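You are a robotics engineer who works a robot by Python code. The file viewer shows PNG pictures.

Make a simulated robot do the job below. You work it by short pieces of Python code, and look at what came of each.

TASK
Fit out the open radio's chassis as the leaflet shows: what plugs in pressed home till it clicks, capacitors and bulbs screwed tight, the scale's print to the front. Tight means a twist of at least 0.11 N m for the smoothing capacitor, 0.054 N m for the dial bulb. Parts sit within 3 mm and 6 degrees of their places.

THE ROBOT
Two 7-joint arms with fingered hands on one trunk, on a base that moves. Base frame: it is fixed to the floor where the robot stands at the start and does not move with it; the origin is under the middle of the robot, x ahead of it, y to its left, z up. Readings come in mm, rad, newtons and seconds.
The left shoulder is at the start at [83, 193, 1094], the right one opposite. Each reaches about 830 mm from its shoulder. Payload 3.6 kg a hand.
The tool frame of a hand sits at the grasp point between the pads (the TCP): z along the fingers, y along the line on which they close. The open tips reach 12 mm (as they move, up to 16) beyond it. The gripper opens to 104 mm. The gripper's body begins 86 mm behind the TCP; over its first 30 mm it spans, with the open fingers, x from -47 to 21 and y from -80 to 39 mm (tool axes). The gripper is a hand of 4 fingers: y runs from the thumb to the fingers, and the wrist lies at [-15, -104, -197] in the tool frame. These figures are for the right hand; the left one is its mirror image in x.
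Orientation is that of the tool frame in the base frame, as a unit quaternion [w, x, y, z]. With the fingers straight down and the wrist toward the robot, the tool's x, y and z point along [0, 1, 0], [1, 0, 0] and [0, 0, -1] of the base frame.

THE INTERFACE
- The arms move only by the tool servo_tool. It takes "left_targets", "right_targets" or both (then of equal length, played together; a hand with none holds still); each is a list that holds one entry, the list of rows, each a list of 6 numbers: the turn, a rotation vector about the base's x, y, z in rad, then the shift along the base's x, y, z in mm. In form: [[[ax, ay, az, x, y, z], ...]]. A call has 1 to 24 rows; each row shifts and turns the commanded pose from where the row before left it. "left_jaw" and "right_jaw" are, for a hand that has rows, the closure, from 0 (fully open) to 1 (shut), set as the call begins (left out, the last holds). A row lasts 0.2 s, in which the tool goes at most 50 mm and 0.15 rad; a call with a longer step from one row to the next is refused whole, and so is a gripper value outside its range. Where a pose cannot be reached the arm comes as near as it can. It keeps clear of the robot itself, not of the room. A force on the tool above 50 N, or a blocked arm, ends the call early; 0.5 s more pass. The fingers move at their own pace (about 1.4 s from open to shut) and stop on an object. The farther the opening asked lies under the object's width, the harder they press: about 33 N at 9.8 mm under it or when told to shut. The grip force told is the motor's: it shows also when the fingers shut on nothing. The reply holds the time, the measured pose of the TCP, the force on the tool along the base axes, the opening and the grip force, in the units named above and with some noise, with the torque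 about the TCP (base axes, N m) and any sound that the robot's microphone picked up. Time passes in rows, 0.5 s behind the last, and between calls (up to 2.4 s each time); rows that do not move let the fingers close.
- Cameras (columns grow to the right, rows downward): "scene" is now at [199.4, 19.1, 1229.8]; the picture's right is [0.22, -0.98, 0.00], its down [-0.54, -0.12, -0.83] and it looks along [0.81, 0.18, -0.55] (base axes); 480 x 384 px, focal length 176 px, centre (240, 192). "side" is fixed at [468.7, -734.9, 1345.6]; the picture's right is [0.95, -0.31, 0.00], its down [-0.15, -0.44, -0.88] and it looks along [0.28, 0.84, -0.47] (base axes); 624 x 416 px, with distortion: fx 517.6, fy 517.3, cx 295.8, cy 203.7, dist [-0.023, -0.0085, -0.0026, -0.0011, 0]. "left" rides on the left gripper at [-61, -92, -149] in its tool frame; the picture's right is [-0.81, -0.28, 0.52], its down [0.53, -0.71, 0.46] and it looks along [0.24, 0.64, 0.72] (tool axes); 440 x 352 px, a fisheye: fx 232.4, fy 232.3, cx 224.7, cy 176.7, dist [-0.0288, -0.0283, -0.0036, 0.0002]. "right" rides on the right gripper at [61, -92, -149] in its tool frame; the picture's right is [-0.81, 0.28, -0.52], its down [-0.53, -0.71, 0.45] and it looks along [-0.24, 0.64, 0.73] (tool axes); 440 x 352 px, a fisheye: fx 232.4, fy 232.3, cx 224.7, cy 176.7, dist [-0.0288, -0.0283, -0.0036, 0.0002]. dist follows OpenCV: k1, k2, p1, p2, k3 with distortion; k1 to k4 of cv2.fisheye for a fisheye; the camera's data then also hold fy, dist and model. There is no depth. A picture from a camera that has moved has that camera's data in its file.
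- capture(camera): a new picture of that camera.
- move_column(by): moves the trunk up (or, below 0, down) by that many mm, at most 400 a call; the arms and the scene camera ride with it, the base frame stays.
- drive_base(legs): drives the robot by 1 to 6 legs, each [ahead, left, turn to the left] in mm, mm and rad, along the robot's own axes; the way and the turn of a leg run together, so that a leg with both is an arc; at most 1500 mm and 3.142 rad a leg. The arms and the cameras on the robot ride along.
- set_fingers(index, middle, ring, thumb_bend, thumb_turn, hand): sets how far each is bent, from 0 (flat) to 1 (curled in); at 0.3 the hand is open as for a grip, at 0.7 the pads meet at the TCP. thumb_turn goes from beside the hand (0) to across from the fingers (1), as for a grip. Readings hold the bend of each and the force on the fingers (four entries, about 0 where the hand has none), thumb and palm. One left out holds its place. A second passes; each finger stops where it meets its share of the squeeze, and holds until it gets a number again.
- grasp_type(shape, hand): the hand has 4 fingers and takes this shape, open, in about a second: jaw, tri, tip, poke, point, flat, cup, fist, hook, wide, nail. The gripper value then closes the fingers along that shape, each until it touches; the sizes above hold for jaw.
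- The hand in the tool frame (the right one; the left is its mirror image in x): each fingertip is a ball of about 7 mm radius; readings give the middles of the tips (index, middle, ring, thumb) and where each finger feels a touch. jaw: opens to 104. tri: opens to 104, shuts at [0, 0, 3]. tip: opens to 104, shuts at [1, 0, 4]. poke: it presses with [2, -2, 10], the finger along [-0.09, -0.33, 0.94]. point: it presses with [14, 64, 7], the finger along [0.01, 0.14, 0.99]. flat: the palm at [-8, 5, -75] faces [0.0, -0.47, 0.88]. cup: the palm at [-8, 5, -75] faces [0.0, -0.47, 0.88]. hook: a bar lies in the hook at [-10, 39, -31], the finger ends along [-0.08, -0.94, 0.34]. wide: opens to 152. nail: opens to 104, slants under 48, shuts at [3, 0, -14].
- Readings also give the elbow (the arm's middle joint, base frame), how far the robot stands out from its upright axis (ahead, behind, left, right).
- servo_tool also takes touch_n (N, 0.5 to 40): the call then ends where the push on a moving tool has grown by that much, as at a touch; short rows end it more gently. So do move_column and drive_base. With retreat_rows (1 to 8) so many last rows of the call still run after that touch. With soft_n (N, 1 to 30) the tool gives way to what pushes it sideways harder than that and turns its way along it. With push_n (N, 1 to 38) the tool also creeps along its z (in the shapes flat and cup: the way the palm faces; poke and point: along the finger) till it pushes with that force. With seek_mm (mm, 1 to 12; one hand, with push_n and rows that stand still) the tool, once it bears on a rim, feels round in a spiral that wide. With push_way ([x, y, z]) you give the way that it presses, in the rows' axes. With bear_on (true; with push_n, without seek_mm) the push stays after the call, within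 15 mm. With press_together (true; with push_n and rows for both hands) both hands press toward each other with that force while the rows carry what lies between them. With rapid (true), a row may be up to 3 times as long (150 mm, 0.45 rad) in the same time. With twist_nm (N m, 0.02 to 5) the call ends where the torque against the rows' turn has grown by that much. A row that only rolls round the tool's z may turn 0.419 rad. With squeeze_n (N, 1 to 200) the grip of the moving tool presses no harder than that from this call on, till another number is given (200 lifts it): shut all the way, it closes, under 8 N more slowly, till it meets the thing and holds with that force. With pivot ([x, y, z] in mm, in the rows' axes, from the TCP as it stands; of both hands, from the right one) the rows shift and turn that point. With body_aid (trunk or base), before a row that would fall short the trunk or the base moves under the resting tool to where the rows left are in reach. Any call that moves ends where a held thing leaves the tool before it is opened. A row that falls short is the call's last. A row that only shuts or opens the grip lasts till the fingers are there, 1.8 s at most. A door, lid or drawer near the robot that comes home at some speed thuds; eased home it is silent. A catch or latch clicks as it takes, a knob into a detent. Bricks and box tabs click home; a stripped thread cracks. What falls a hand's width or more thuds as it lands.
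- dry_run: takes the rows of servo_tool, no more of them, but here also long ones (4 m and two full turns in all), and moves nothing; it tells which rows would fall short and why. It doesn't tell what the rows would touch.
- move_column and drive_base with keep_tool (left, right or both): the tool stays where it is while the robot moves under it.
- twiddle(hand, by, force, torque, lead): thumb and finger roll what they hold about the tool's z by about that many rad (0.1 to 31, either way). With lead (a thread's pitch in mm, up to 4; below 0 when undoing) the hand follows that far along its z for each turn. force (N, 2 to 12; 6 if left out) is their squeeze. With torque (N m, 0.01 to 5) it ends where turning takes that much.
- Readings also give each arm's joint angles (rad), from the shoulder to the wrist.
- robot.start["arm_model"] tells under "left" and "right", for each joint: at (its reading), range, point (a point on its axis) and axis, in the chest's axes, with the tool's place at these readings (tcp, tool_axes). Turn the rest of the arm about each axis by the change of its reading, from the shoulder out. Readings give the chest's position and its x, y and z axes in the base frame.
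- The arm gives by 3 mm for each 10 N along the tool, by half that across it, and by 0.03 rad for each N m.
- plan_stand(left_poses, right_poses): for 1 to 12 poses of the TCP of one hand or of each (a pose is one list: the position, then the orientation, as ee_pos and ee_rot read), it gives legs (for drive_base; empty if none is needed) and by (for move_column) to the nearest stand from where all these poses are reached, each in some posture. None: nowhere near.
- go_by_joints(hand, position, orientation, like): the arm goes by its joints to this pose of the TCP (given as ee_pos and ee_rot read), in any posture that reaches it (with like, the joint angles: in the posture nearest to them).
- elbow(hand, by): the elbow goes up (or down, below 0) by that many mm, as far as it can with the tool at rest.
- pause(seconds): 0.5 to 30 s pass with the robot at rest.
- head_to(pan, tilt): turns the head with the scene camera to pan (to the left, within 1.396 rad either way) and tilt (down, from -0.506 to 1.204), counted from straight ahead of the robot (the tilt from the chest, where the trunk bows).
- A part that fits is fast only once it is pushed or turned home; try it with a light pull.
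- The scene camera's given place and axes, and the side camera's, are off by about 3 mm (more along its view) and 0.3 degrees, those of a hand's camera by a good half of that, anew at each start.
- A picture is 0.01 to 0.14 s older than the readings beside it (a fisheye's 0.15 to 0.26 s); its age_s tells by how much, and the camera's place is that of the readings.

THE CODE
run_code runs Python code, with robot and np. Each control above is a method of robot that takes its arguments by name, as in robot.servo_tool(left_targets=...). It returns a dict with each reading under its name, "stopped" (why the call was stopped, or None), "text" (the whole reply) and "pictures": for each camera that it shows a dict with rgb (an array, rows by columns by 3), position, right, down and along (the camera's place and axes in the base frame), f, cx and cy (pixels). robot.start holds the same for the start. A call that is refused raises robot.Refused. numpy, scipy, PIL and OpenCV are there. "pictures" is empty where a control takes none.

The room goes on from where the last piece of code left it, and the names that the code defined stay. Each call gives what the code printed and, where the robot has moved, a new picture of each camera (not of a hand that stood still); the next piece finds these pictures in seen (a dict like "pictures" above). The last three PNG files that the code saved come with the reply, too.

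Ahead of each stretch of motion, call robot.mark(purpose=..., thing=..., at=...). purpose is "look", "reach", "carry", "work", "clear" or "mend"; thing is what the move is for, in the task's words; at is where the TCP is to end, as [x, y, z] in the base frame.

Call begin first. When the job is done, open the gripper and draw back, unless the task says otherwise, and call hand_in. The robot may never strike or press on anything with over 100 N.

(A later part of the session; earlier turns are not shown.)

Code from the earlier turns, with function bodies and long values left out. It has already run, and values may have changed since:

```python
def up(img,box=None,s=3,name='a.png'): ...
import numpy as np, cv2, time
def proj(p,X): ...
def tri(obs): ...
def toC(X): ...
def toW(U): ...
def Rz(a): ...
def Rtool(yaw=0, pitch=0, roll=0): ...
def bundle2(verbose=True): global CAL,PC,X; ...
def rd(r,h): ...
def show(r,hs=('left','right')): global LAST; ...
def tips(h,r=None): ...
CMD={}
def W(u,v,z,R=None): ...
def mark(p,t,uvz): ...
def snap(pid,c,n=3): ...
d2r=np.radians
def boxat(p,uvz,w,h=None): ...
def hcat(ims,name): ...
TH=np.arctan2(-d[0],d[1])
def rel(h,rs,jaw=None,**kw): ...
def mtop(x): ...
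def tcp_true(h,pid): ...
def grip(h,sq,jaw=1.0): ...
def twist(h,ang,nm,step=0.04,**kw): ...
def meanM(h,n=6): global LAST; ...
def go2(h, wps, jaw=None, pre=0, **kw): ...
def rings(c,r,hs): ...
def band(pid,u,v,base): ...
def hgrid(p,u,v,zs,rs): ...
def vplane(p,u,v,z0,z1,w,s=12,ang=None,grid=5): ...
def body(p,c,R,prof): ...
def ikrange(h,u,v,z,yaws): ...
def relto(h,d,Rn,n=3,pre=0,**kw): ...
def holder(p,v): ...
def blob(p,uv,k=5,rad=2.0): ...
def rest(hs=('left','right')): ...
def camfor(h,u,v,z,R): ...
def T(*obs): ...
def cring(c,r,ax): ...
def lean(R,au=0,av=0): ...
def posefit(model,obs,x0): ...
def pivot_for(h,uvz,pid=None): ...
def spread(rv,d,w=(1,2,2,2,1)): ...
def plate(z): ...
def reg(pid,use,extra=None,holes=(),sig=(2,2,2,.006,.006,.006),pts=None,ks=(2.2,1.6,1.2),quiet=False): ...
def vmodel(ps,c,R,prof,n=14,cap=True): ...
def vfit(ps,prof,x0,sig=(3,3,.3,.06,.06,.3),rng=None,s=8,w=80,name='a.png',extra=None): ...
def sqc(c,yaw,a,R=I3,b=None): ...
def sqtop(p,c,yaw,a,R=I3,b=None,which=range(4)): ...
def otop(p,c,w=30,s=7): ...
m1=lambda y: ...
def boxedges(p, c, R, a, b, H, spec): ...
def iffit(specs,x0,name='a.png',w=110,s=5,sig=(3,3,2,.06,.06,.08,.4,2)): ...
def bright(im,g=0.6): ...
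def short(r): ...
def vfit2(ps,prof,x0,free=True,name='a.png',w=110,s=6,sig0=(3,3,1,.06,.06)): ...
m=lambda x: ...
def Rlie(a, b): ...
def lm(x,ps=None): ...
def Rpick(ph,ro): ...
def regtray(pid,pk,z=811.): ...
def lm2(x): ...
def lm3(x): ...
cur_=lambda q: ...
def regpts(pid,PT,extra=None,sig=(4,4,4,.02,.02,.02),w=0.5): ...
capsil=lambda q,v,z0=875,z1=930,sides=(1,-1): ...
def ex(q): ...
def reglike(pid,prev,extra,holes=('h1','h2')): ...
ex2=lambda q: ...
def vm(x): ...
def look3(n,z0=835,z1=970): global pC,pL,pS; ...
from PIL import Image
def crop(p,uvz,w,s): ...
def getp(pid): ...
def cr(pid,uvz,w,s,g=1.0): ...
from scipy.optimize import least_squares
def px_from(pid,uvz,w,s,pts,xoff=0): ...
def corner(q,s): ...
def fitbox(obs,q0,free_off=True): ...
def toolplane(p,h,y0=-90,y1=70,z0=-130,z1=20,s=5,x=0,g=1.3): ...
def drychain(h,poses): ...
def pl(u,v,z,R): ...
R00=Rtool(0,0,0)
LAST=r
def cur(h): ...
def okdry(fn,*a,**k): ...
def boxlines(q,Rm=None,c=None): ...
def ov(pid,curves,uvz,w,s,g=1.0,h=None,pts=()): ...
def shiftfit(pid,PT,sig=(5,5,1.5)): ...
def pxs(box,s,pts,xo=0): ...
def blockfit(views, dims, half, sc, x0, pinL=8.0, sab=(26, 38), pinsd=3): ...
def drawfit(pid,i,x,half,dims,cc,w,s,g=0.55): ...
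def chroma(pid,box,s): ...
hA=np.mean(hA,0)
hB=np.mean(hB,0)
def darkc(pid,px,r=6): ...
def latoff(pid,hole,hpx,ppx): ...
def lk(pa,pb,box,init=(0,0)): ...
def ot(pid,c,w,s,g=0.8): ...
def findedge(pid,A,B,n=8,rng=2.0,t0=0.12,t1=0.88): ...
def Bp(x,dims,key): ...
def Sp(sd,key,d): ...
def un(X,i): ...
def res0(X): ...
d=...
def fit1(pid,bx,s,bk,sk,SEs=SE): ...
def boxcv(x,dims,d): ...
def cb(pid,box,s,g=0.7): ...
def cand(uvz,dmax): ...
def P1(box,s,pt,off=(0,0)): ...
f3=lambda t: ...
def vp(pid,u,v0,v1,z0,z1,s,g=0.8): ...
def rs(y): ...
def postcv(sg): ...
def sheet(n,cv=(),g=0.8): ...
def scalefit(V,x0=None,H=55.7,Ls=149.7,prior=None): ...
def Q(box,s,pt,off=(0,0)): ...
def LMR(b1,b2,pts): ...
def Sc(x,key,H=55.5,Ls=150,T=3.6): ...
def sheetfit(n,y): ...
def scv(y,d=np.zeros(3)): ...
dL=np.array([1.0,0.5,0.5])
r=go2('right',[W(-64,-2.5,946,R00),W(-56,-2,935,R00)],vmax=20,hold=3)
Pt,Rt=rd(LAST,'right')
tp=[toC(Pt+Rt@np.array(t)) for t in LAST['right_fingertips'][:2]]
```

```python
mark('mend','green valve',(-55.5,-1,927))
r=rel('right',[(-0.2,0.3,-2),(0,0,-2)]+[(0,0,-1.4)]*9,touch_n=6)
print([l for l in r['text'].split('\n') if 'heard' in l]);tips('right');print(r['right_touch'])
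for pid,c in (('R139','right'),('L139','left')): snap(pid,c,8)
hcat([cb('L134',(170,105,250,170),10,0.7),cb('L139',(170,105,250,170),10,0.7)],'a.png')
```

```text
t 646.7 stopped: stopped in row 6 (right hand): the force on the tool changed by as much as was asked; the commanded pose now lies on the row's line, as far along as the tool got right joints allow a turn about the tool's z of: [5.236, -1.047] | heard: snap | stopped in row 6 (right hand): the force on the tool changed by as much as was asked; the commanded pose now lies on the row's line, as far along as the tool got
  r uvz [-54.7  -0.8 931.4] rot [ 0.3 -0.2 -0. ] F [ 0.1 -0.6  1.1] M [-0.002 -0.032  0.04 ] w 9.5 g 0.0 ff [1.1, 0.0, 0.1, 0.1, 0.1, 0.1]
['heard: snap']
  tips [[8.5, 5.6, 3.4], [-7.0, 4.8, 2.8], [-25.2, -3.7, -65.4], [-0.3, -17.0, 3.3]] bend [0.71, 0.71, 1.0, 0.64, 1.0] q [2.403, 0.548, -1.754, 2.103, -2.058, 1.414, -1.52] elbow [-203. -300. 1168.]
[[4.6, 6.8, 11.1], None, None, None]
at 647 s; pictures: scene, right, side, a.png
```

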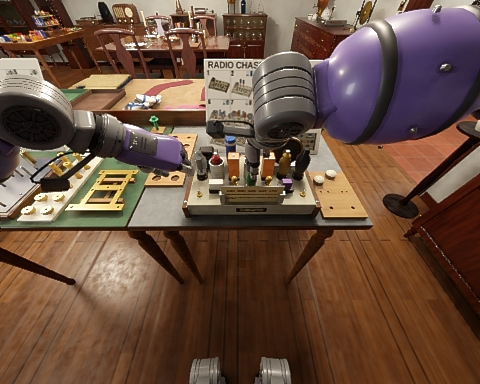

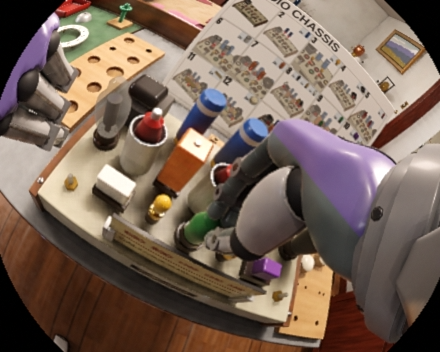

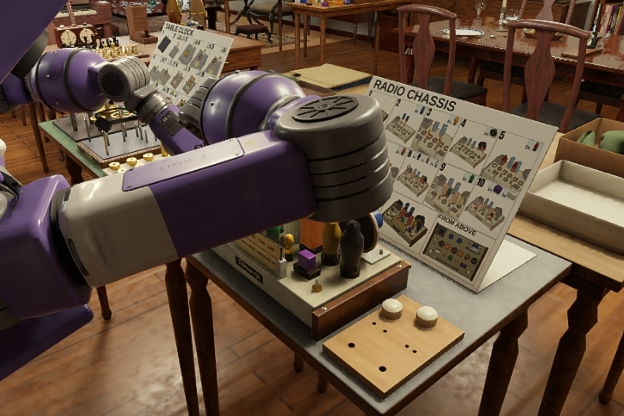

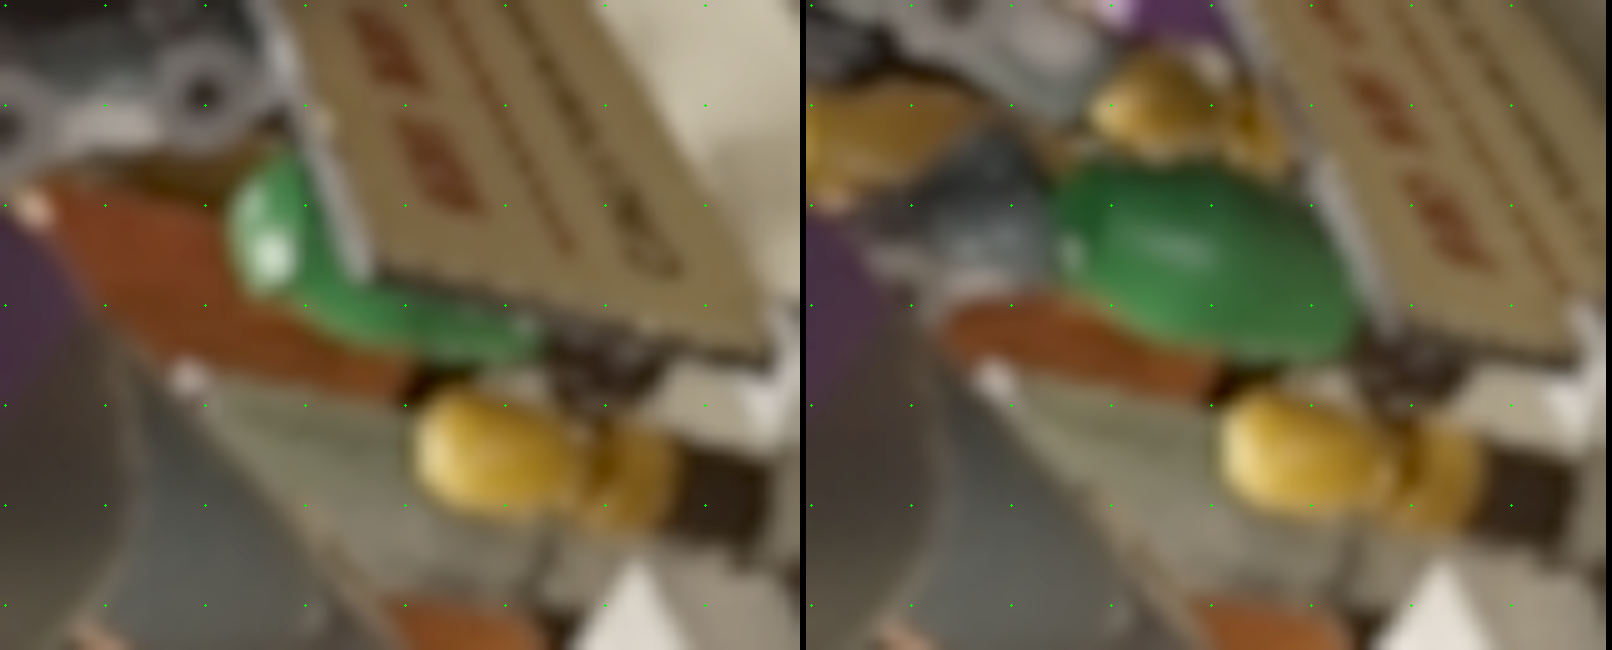

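```python
mark('work','scale',(-96.3,-1,925))
CMD.pop('right',None)
r=go2('right',[W(-57,-1,940,R00),W(-92,-1,938,R00),W(-96.3,-1,930,R00)],vmax=20,rad=8,hold=3)
snap('L140','left',6);snap('R140','right',6)
Pt,Rt=rd(LAST,'right');tp=[toC(Pt+Rt@np.array(t)) for t in LAST['right_fingertips'][:2]];print(np.round(tp,1))
hcat([ov('L140',[np.array([[-90.5,0,911.5],[-90.5,0,930]])+dL,np.array([[-90.5,60,911.5],[-90.5,-60,911.5]])+dL],(-90,0,915),50,13,0.7),ov('R140',[np.linspace([-91,60,914],[-91,-60,914],20)],(-90,0,915),65,10,0.7,pts=tp)],'a.png')
```

```text
t 648.5 stopped: None right joints allow a turn about the tool's z of: [5.061, -1.047]
  r uvz [-97.1  -1.9 930.4] rot [-0.2  0.3 -0. ] F [ 0.3 -0.6  0.6] M [-0.024 -0.033  0.   ] w 9.5 g 0.2 ff [0.0, 0.0, 0.1, 0.1, 0.1, 0.1]
[[-91.5   6.5 926.9]
 [-92.2  -9.4 926.4]]
at 649 s; pictures: scene, right, side, a.png
```

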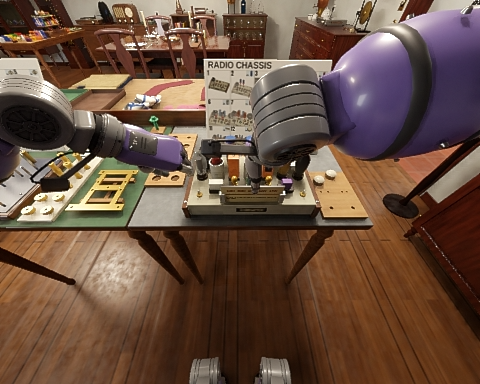

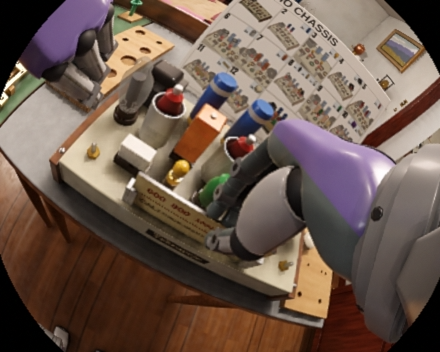

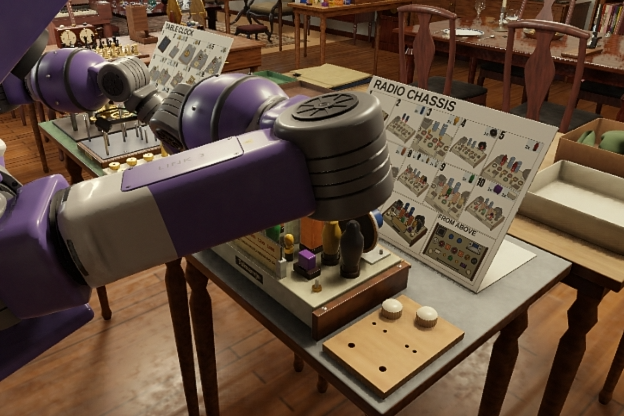

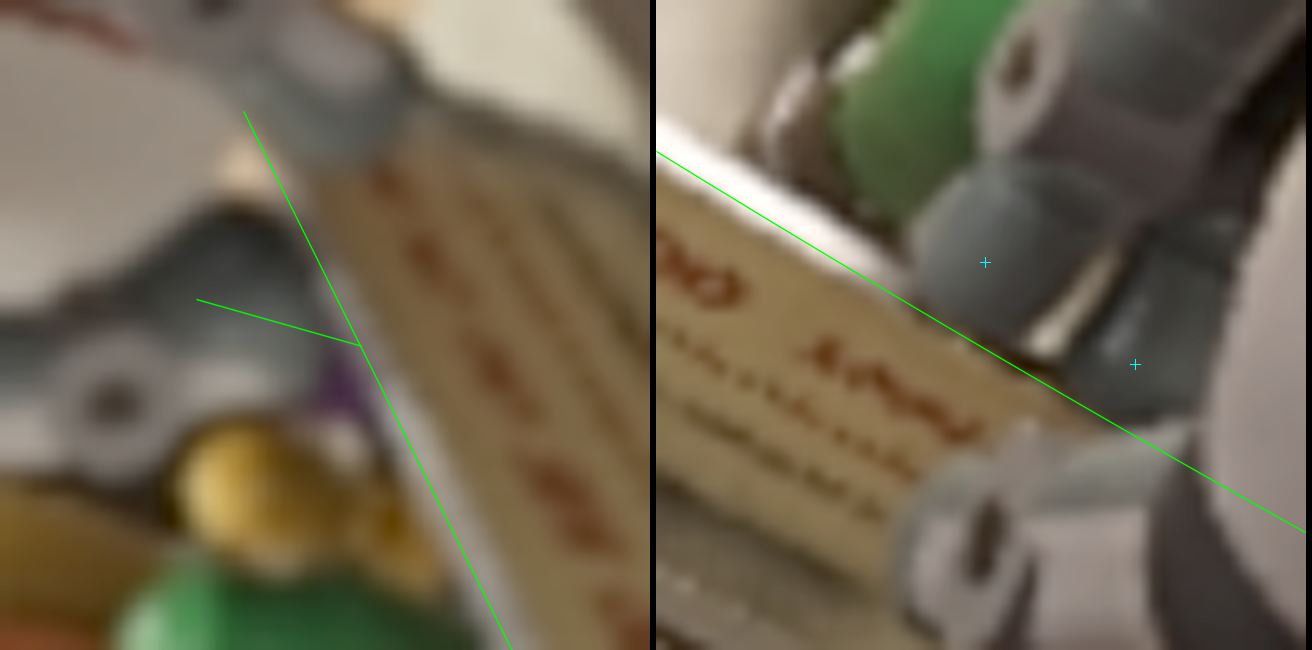

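```python
r=rel('right',[(0.5,0,-2.5),(0,0,-2)]+[(0,0,-1.5)]*10,touch_n=11)
print([l for l in r['text'].split('\n') if 'heard' in l]);tips('right');print(r['right_touch'])
snap('L141','left',6)
print(lk('L140','L141',(222,125,245,140)))
```

```text
t 650.9 stopped: stopped in row 9 (right hand): the force on the tool changed by as much as was asked; the commanded pose now lies on the row's line, as far along as the tool got right joints allow a turn about the tool's z of: [5.061, -1.047] | stopped in row 9 (right hand): the force on the tool changed by as much as was asked; the commanded pose now lies on the row's line, as far along as the tool got
  r uvz [-95.8  -1.7 924.1] rot [ 0.  -0.3 -0. ] F [-0.4  0.1  2.3] M [ 0.033 -0.024 -0.03 ] w 8.7 g 1.3 ff [2.3, 0.5, 0.0, 0.0, 0.0, 0.0]
[]
  tips [[7.8, 5.0, 3.7], [-8.3, 4.2, 3.1], [-25.2, -3.7, -65.4], [-0.3, -17.0, 3.3]] bend [0.71, 0.71, 1.0, 0.64, 1.0] q [2.396, 0.553, -1.751, 2.248, -2.079, 1.489, -1.4] elbow [-205. -303. 1163.]
[[6.1, 6.4, 11.3], [-10.9, 1.8, 10.9], None, None]
(array([-0.11, -0.04]), np.float32(0.21))
at 651 s; pictures: scene, right, side
```

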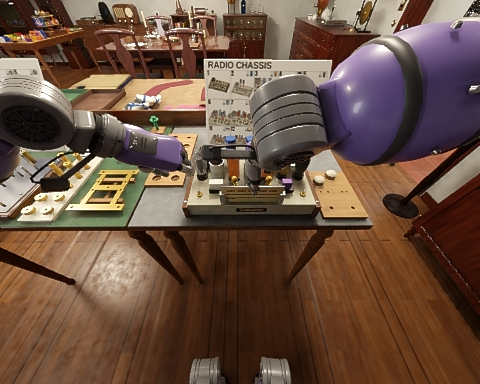

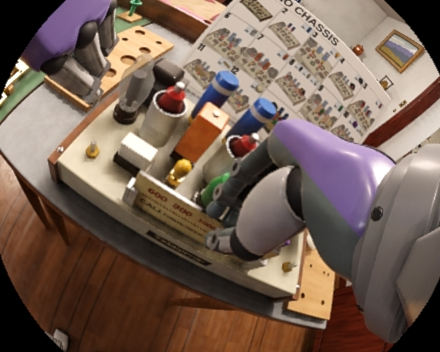

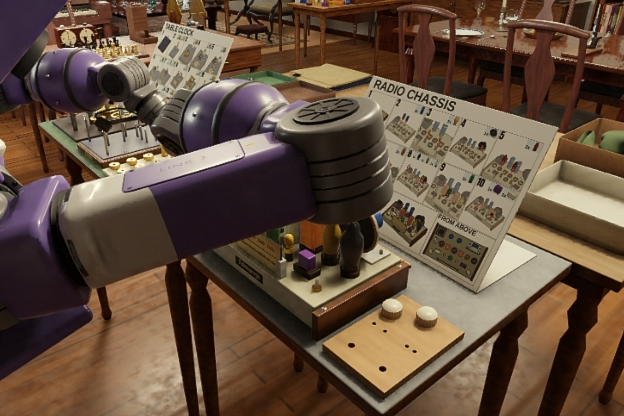

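```python
A=[ov(p,[],(-70,-135.6,866),36,11,0.8) for p in ('L108','L110','L109','R101')]
B=[ov(p,[],(-70,135.6,866),36,11,0.8) for p in ('L124','L125','R138','L126')]
Image.fromarray(np.vstack([np.hstack(A),np.hstack(B)])).save('a.png')
A=[ov(p,[],(30,-240,822),100,7,0.8) for p in ('R115','R101')]
B=[ov(p,[],(30,-240,822),100,7,0.8) for p in ('S137','L77')]
Image.fromarray(np.vstack([np.hstack(A),np.hstack(B)])).save('b.png')
print([boxat(PC[p],(30,-240,822),100) for p in ('R115','R101','S137','L77')])
```

```text
[(26, 64, 126, 164), (139, 96, 239, 196), (358, 262, 458, 362), (243, 101, 343, 201)]
at 651 s; pictures: a.png, b.png
```

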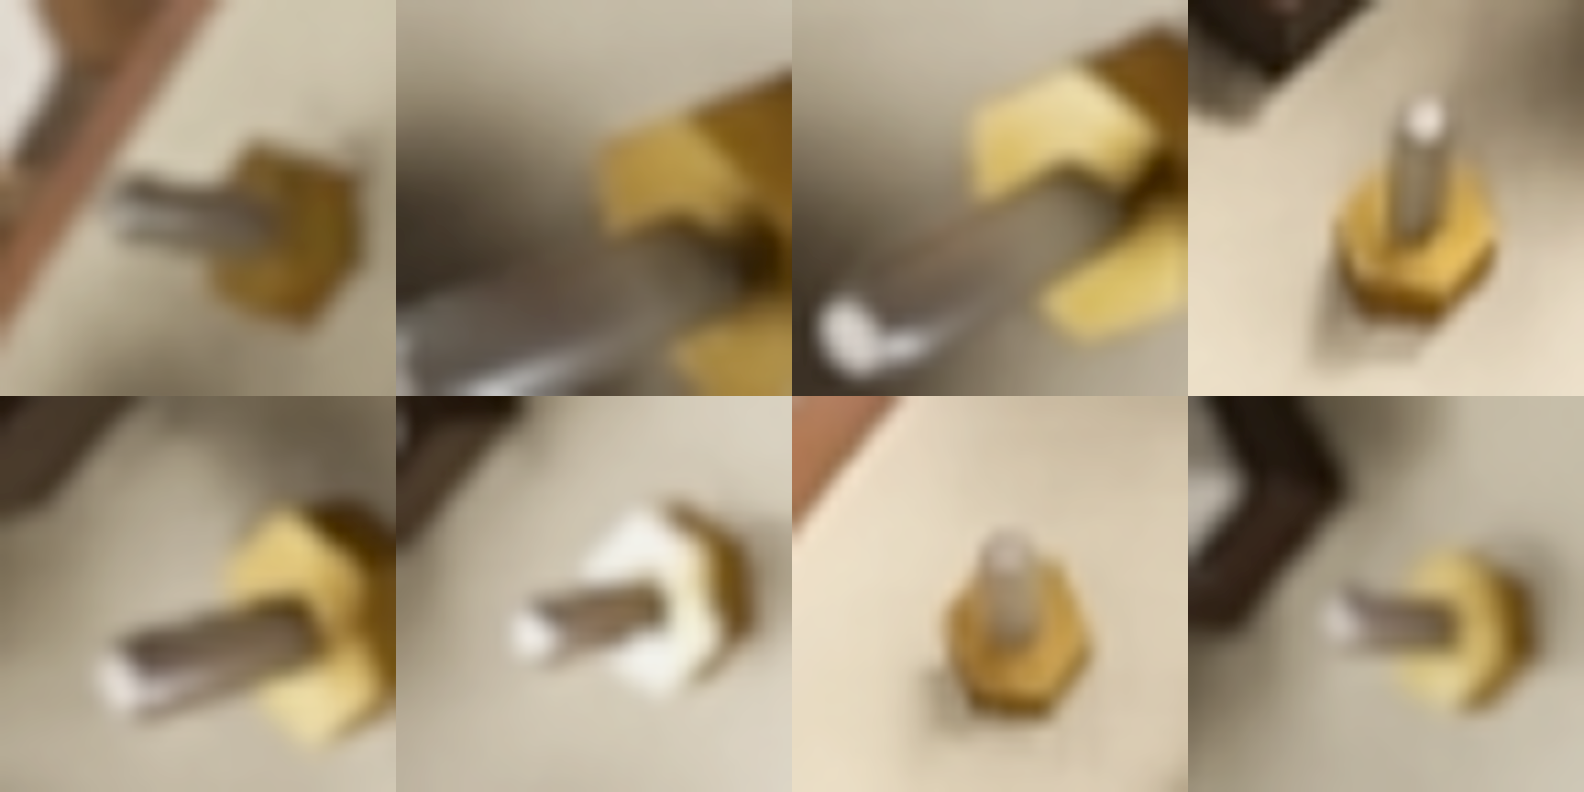

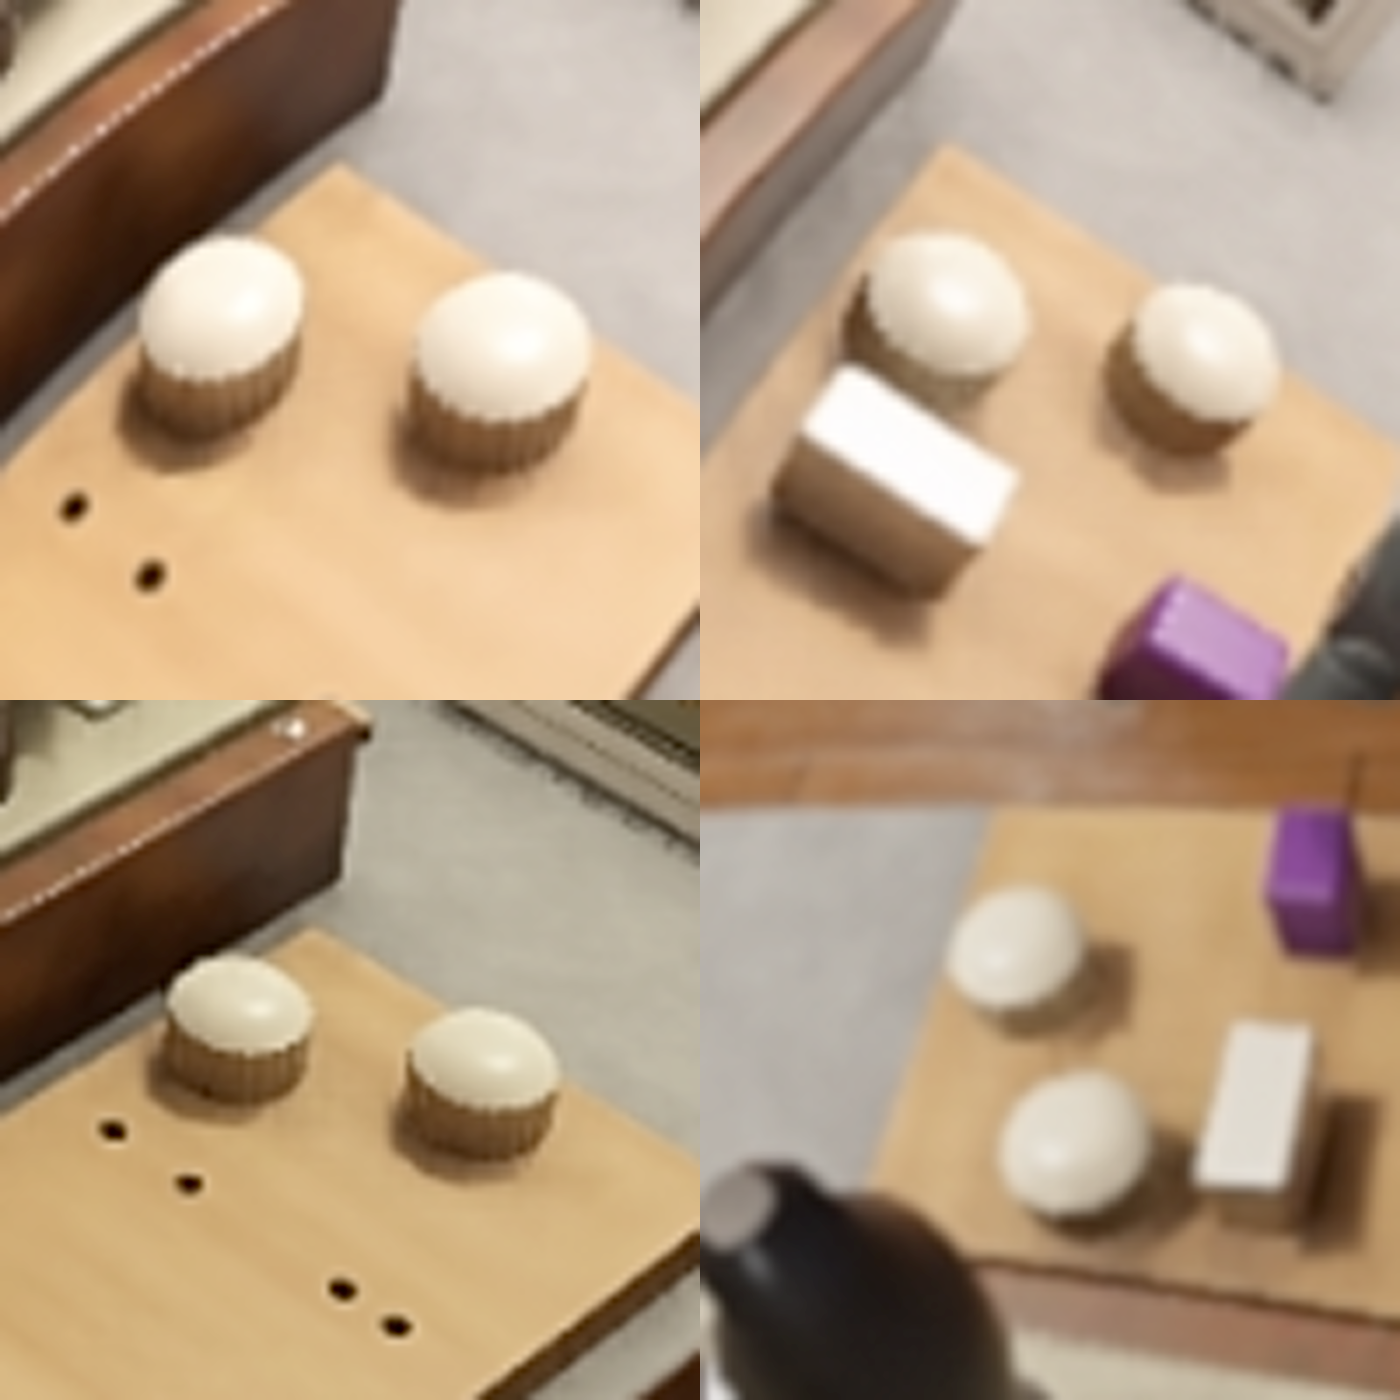

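```python
def ring(c,r,z,a0=0,a1=360,n=48):
    t=np.radians(np.linspace(a0,a1,n));return np.stack([c[0]+r*np.cos(t),c[1]+r*np.sin(t),np.full(n,z)],1)
def d2curve(pid,cv,px):
    P=proj(PC[pid],np.array([715.119,16.785,0])+cv@Rz(TH).T)
    A=P[:-1];Bv=P[1:]-A;t=np.clip(((px-A)*Bv).sum(1)/(Bv*Bv).sum(1),0,1);D=px-(A+Bv*t[:,None]);i=np.argmin((D*D).sum(1))
    return float(D[i]@np.array([-Bv[i,1],Bv[i,0]])/np.linalg.norm(Bv[i]))
KO={'R115':dict(b=(26,64),off=(0,0),holes=[((-20.3,-214.8),(74,507)),((-20.3,-236.8),(150,576))],
     rim=[[(140,325),(165,368),(210,380),(265,362),(303,305)],[(414,350),(440,402),(495,421),(555,400),(591,345)]],bot=[[(160,425),(200,441),(255,422)],[(430,452),(490,475),(545,455)]]),
    'S137':dict(b=(358,262),off=(0,700),holes=[((-20.3,-214.8),(113,1130)),((-20.3,-236.8),(189,1184)),((-19.5,-279.2),(342,1289)),((-19.5,-293.2),(396,1326))],
     rim=[[(166,1005),(195,1042),(240,1054),(290,1044),(314,1015)],[(410,1058),(440,1098),(485,1109),(535,1098),(559,1070)]],bot=[[(185,1088),(238,1105),(290,1092)],[(430,1146),(482,1162),(535,1146)]]),
    'L77':dict(b=(243,101),off=(700,700),holes=[],rim=[[(1000,1150),(1030,1205),(1075,1214),(1125,1190),(1150,1130)],[(950,955),(975,1002),(1015,1013),(1062,990),(1085,940)]],bot=[[],[]])}
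def rk(x):
    o=[]
    for i,(pid,K) in enumerate(KO.items()):
        d=np.r_[x[7+2*i:9+2*i],0];o+=list(d[:2]/(0.7 if pid=='L77' else 3))
        for X_,p in K['holes']: o+=list((proj(PC[pid],toW(np.r_[X_,811]+d)).ravel()-P1(K['b'],7,p,K['off']))/0.3)
        for j in (0,1):
            c=x[2*j:2*j+2]+d[:2]
            for key,z in (('rim',x[5]),('bot',x[6])):
                cv=ring(c,x[4],z,n=90)
                for p in K[key][j]: o.append(d2curve(pid,cv,P1(K['b'],7,p,K['off']))/0.4)
    return np.array(o)
r_=least_squares(rk,np.r_[18,-216,45,-263,15.5,828,814,np.zeros(6)],diff_step=1e-5);KN=r_.x;print(KN.round(2),np.sqrt(np.mean(r_.fun**2)).round(2))
# shafts: top centres
def T2(obs): 
    X_,e=tri([(PC[p],px) for p,px in obs]);return toC(X_).round(1),np.abs(e).max().round(1)
bx_=lambda p,c: boxat(PC[p],c,36)[:2]
cR=(-70,-135.6,866);cL=(-70,135.6,866)
print('right',T2([('L108',P1(bx_('L108',cR),11,(115,208))),('R101',P1(bx_('R101',cR),11,(1424,118),(1188,0))),('L109',P1(bx_('L109',cR),11,(850,335),(792,0)))]))
print('left',T2([('L124',P1(bx_('L124',cL),11,(120,682),(0,396))),('L125',P1(bx_('L125',cL),11,(533,636),(396,396))),('R138',P1(bx_('R138',cL),11,(1006,552),(792,396))),('L126',P1(bx_('L126',cL),11,(1340,620),(1188,396)))]))
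for c,pids_ in ((cR,('R79','L78','L77','L70','S125','S62')),(cL,('R26','R22','L53','L7','S125','S62'))):
    hcat([ov(p,[ring(c,3,874.5),ring(c,3,861),ring(c,8,861)],c,24,11,0.8) for p in pids_],'a.png' if c is cR else 'b.png')
```

```text
[  18.05 -216.33   45.01 -262.79   16.03  826.55  811.86    0.43    1.81   -0.02    0.68   -0.29   -0.07] 0.63
right (array([ -68.4, -134.2,  875.1]), np.float64(2.3))
left (array([-67.6, 137. , 873. ]), np.float64(1.8))
at 651 s; pictures: a.png, b.png
```

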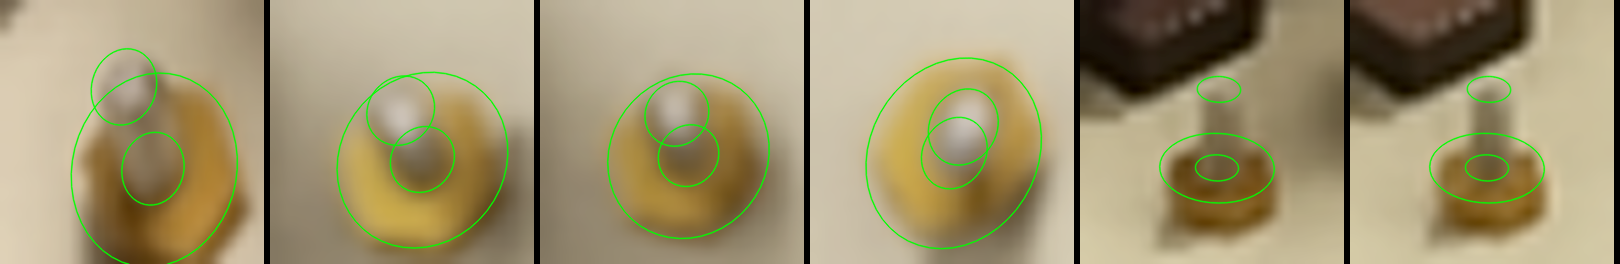

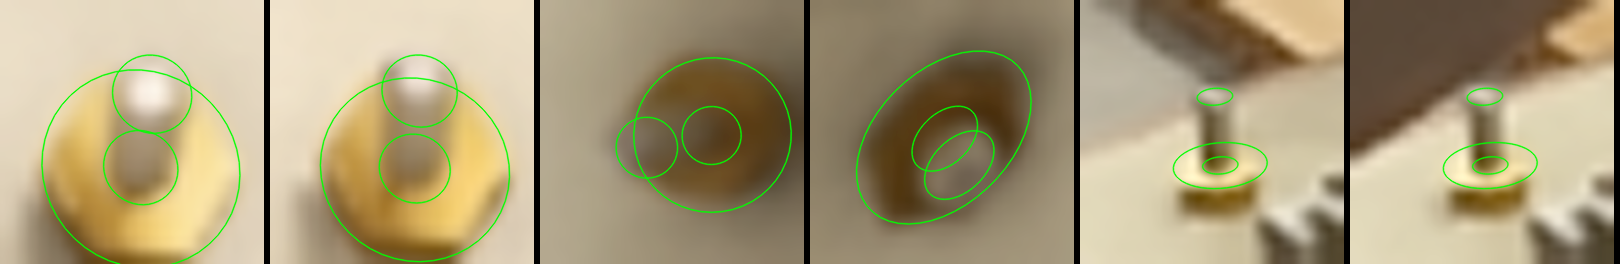

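```python
mark('reach','knob',(18.5,-216.5,852))
CMD.pop('right',None)
RK=Rtool(d2r(-8),0,0)
r=rel('right',[(0,0,6),(0,0,12)])
wps=[W(-94,-40,975,R00),W(-70,-200,975,RK),W(12,-222,925,RK),W(18.5,-217,885,RK),W(18.5,-216.5,852,RK)]
if okdry(go2,'right',wps):
    r=go2('right',wps,jaw=0.56,vmax=40,hold=3);tips('right')
    snap('R142','right',8);snap('S142','side',6)
    K1=(18.05,-216.33);K2=(45.0,-262.8)
    def kcv(c,zb=811.5,d=np.zeros(3)): return [ring(c,16,zb+15)+d,ring(c,16,zb)+d]
    ck=(20,-230,820)
    hcat([ov('R142',[],ck,130,6,0.9),ov('R142',kcv(K1)+kcv(K2),ck,130,6,0.9,pts=[(-20.3,-214.8,811),(-20.3,-236.8,811)])],'a.png');print(boxat(PC['R142'],ck,130))
```

```text
t 651.6 stopped: None right joints allow a turn about the tool's z of: [5.061, -1.047]
  r uvz [-95.6  -1.8 939.9] rot [0.1 0.1 0.1] F [-0.1  0.9  0.5] M [-0.004 -0.009  0.03 ] w 8.8 g 0.1 ff [0.0, 0.0, 0.0, 0.1, 0.1, 0.1]
t 654.7 stopped: None right joints allow a turn about the tool's z of: [2.967, -0.524]
  r uvz [  17.5 -216.8  851.7] rot [-0.1  0.1 -8.2] F [-0.2 -0.   0. ] M [ 0.002  0.032 -0.01 ] w 46.4 g 0.1 ff [0.1, 0.0, 0.0, 0.1, 0.0, 0.0]
  tips [[8.6, 30.6, 3.5], [-9.3, 29.9, 4.6], [-25.6, -7.2, -54.5], [-0.2, -30.7, 2.7]] bend [0.53, 0.52, 0.95, 0.52, 1.0] q [2.206, 1.025, -1.817, 1.902, -2.213, 1.089, -1.918] elbow [-290. -414. 1102.]
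(151, 167, 281, 297)
at 655 s; pictures: scene, right, side, a.png
```

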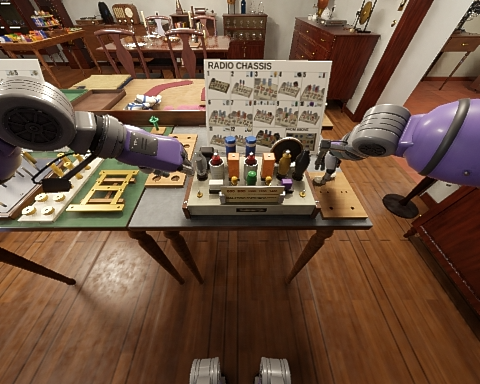

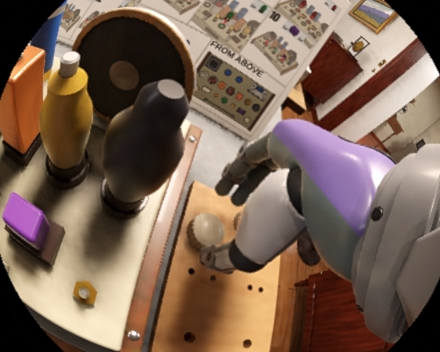

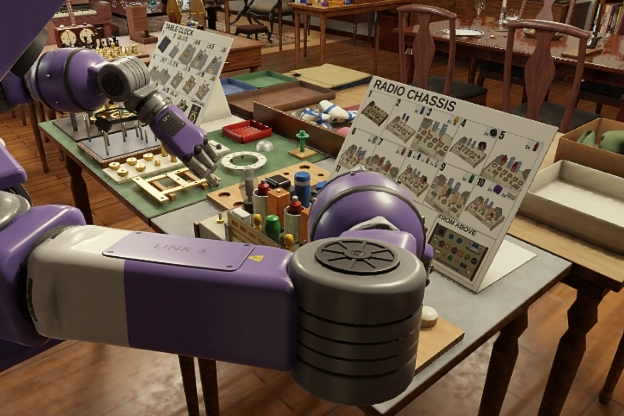

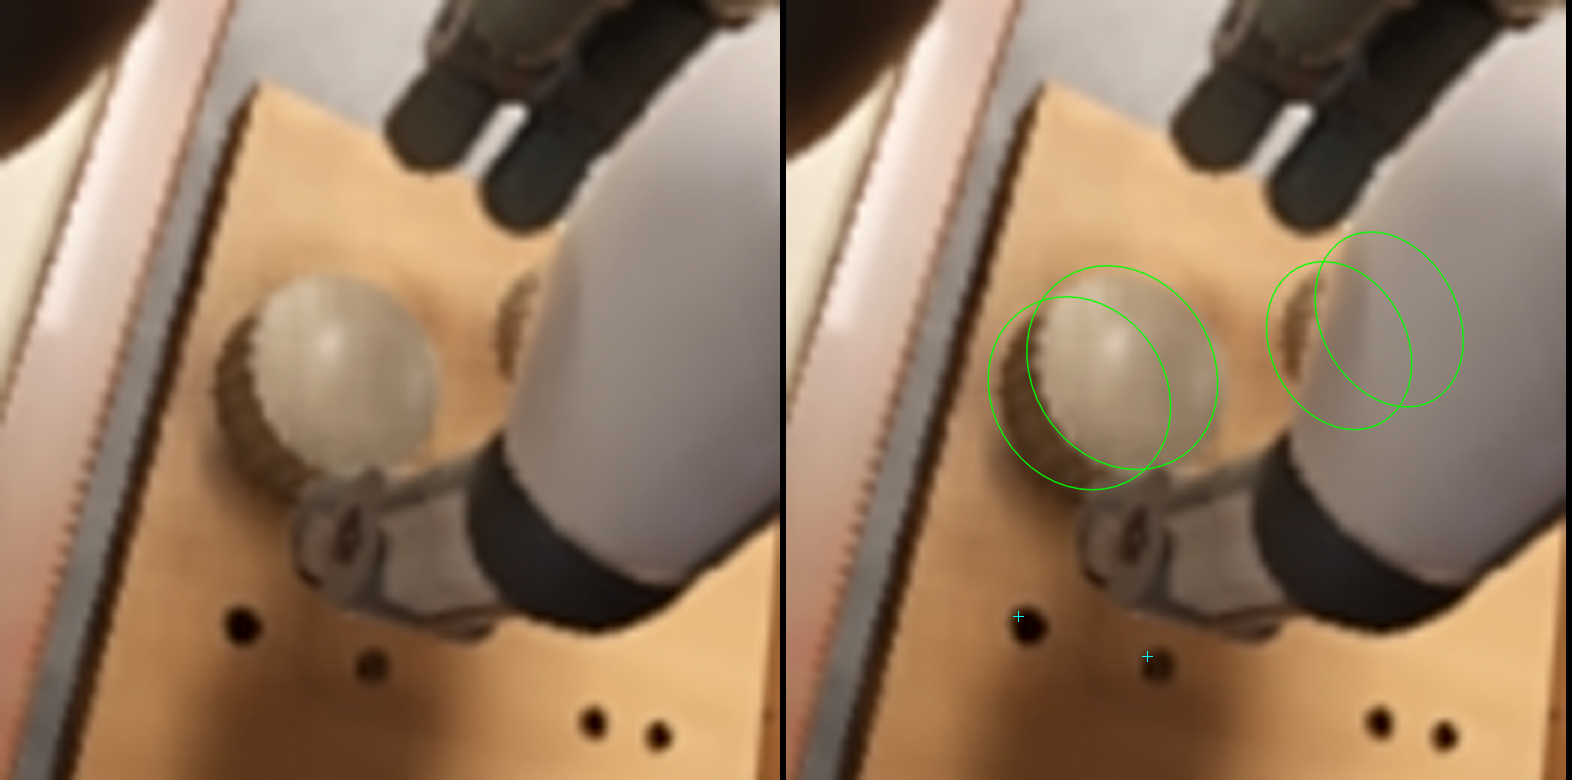

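```python
b_=(151,167)
TH_=[(-20.3,-214.8,811),(-20.3,-236.8,811),(-19.5,-279.2,811),(-19.5,-293.2,811)]
PT=[(np.array(X_,float),darkc('R142',P1(b_,6,p),5)) for X_,p in zip(TH_,[(241,626),(372,667),(594,722),(658,736)])]
PT+=[(hA,darkc('R142',(189,337),9)),(hB,darkc('R142',(247,344),8)),(np.array([-70,-135.8,874.5]),np.array([85.5,295.5]))]
d=shiftfit('R142',PT,sig=(5,5,3))
up(PC['R142']['rgb'],(60,270,110,320),10,'b.png')
hcat([ov('R142',kcv(K1,d=d)+kcv(K2,d=d),ck,130,6,0.9)],'a.png')
```

```text
Traceback (most recent call last):
  File "code296", line 4, in <module>
    PT+=[(hA,darkc('R142',(189,337),9)),(hB,darkc('R142',(247,344),8)),(np.array([-70,-135.8,874.5]),np.array([85.5,295.5]))]
                                            ~~~~~^^^^^^^^^^^^^^^^^^^^
  File "code229", line 8, in darkc
    Y,X=np.mgrid[y-r:y+r+1,x-r:x+r+1];return np.array([(m*X).sum()/m.sum(),(m*Y).sum()/m.sum()])
                                                        ~^~
ValueError: operands could not be broadcast together with shapes (16,17) (17,17)
at 655 s; pictures: none, as the robot has not moved
```

```python
PT+=[(hA,darkc('R142',(189,337),9)),(hB,darkc('R142',(247,344),7))]
d=shiftfit('R142',PT,sig=(5,5,3))
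hcat([ov('R142',kcv(K1,d=d)+kcv(K2,d=d),ck,130,6,0.9),ov('R142',[ring((-70,-135.8),3,874.5)+d,ring((-70,-135.8),8,860)+d],(-70,-135.8,866),52,15,0.9)],'a.png')
```

```text
shift [-1.89 -0.79  2.05] sd [0.24 0.56 0.95] rms px 0.4
at 655 s; pictures: a.png
```

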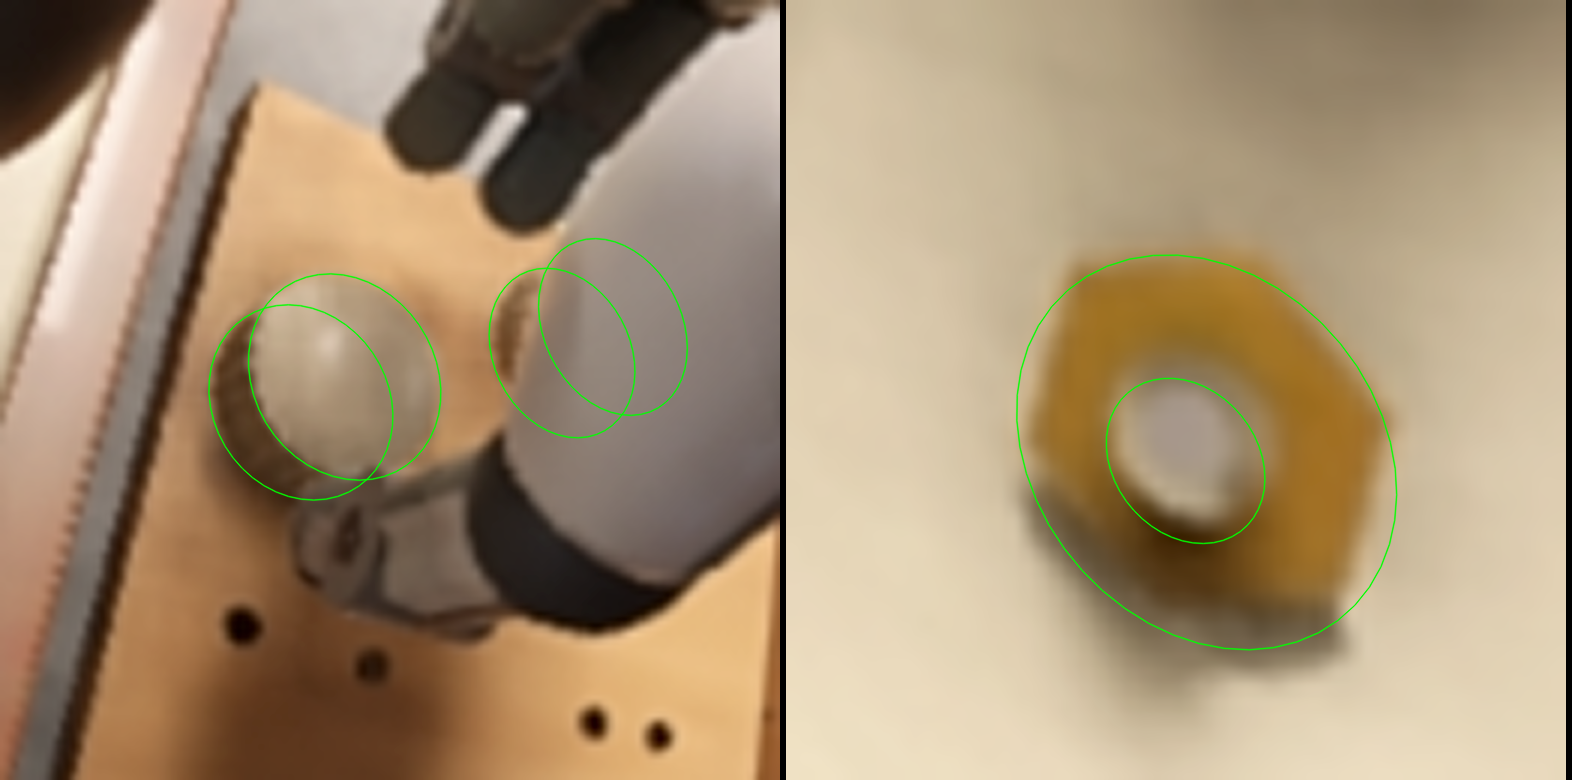

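```python
mark('reach','knob',(15.6,-217.1,826.3))
r=rel('right',[(-1.2,-0.3,-7),(-0.6,0,-8),(0,0,-6),(0,0,-3.3),(0,0,-1.2),(0,0,0),(0,0,0)],touch_n=4)
if not r['stopped']:
    r=grip('right',16)
snap('R143','right',8)
hcat([ov('R143',[],ck,130,6,0.9),ov('R143',kcv(K1,d=d),ck,130,6,0.9)],'a.png');print(boxat(PC['R143'],ck,130))
```

```text
t 656.5 stopped: None right joints allow a turn about the tool's z of: [2.967, -0.698]
  r uvz [  16.9 -216.8  826.5] rot [-0.1  0.1 -8.2] F [-0.4  0.3  0. ] M [-0.011  0.026 -0.02 ] w 46.4 g 0.0 ff [0.0, 0.1, 0.0, 0.1, 0.0, 0.0]
   meanF [-0.36  0.06  0.04]
t 658.0 stopped: None right joints allow a turn about the tool's z of: [2.967, -0.698]
  r uvz [  16.9 -216.8  826.6] rot [-0.1  0.1 -8.2] F [-0.1  0.5  0.8] M [0.002 0.032 0.   ] w 27.2 g 11.7 ff [4.3, 5.7, 0.0, 0.0, 9.6, 0.0]
  tips [[9.1, 18.8, 3.3], [-8.5, 18.3, 4.2], [-24.4, -7.2, -56.7], [0.1, -20.1, 1.5]] bend [0.6, 0.61, 0.96, 0.59, 1.0] q [2.217, 1.012, -1.894, 1.897, -2.257, 1.037, -1.866] elbow [-287. -411. 1099.]
  touch [[6.1, 16.1, 2.9], [-5.5, 13.5, 3.6], None, [0.9, -15.0, 1.5]] meanF [-0.08 -0.   -0.02]
(166, 159, 296, 289)
at 658 s; pictures: scene, right, side, a.png
```

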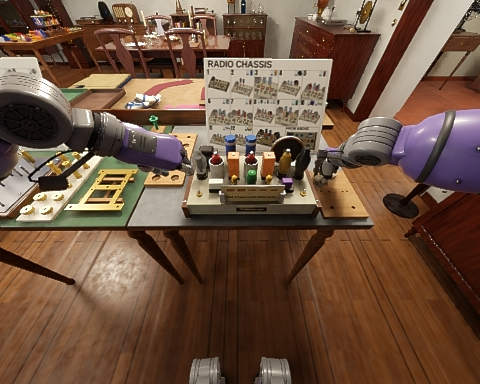

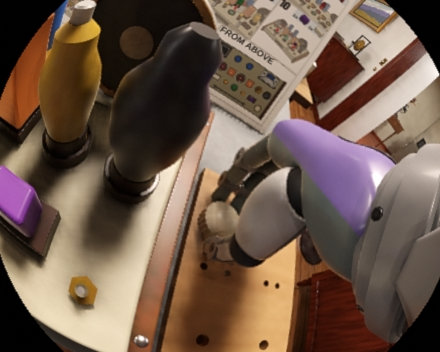

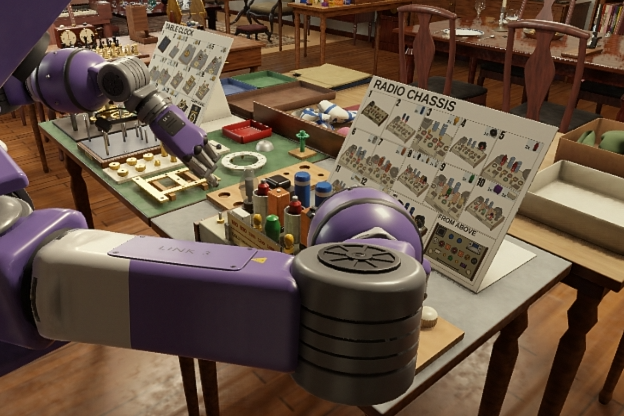

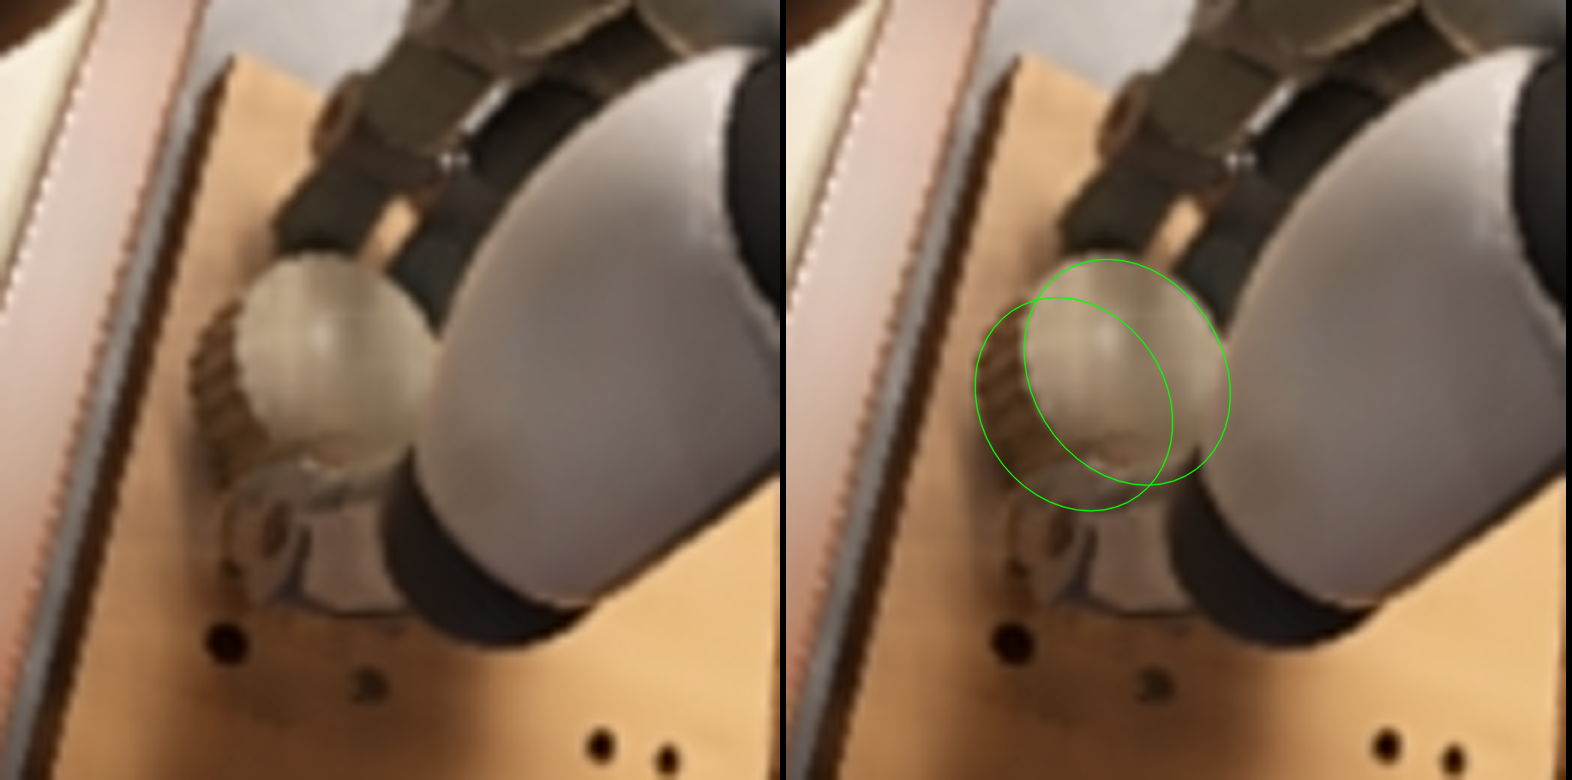

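```python
mark('carry','knob',(-71,-136.5,897.5))
r=rel('right',[(0,0,0),(0,0,1.5),(0,0,3),(0,0,5),(0,0,8)])
F=np.array(r['right_ft_force']);print(F,r['right_width'],r['right_finger forces'])
RKR=Rtool(d2r(-45),0,0)
if np.linalg.norm(F)<3 and r['right_width']>22 and not r['stopped']:
    wps=[W(12,-220,885,RK),W(-62,-205,912,Rtool(d2r(-35),0,0)),W(-71,-142,910,RKR),W(-71,-136.5,897.5,RKR)]
    if okdry(go2,'right',wps):
        r=go2('right',wps,vmax=32,hold=3);tips('right');print(r['right_touch'])
        for pid,c in (('R144','right'),('S144','side'),('C144','scene'),('L144','left')): snap(pid,c,8)
        cR=(-70,-135.8,875)
        hcat([ov('R144',[],cR,84,9,0.8),ov('S144',[],cR,54,14,0.8)],'a.png');print(boxat(PC['R144'],cR,84),boxat(PC['S144'],cR,54))
```

```text
t 659.5 stopped: None right joints allow a turn about the tool's z of: [3.491, -0.524]
  r uvz [  15.8 -217.1  843.1] rot [-0.1  0.1 -8.2] F [ 0.1 -0.1  0.4] M [-0.002  0.022 -0.02 ] w 25.4 g 11.2 ff [4.3, 5.2, 0.1, 0.0, 9.9, 0.0]
[ 0.1 -0.1  0.4] 25.4 [4.3, 5.2, 0.1, 0.0, 9.9, 0.0]
t 661.9 stopped: None right joints allow a turn about the tool's z of: [4.538, -1.571]
  r uvz [ -71.1 -135.2  898.2] rot [ -0.1  -0.1 -44.8] F [-0.2 -1.  -0.4] M [-0.002  0.022 -0.02 ] w 26.3 g 11.2 ff [5.0, 7.0, 0.0, 0.0, 10.4, 0.1]
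  tips [[8.0, 18.6, 3.3], [-9.2, 17.3, 4.4], [-24.7, -3.6, -64.2], [-0.1, -20.8, 2.1]] bend [0.61, 0.62, 1.0, 0.59, 1.0] q [2.307, 0.733, -1.768, 2.171, -2.046, 1.813, -0.972] elbow [-229. -353. 1132.]
[[5.3, 15.0, 2.6], [-5.7, 13.6, 4.3], None, [-0.3, -15.1, 2.1]]
(165, 184, 249, 268) (289, 251, 343, 305)
at 662 s; pictures: scene, right, side, a.png
```

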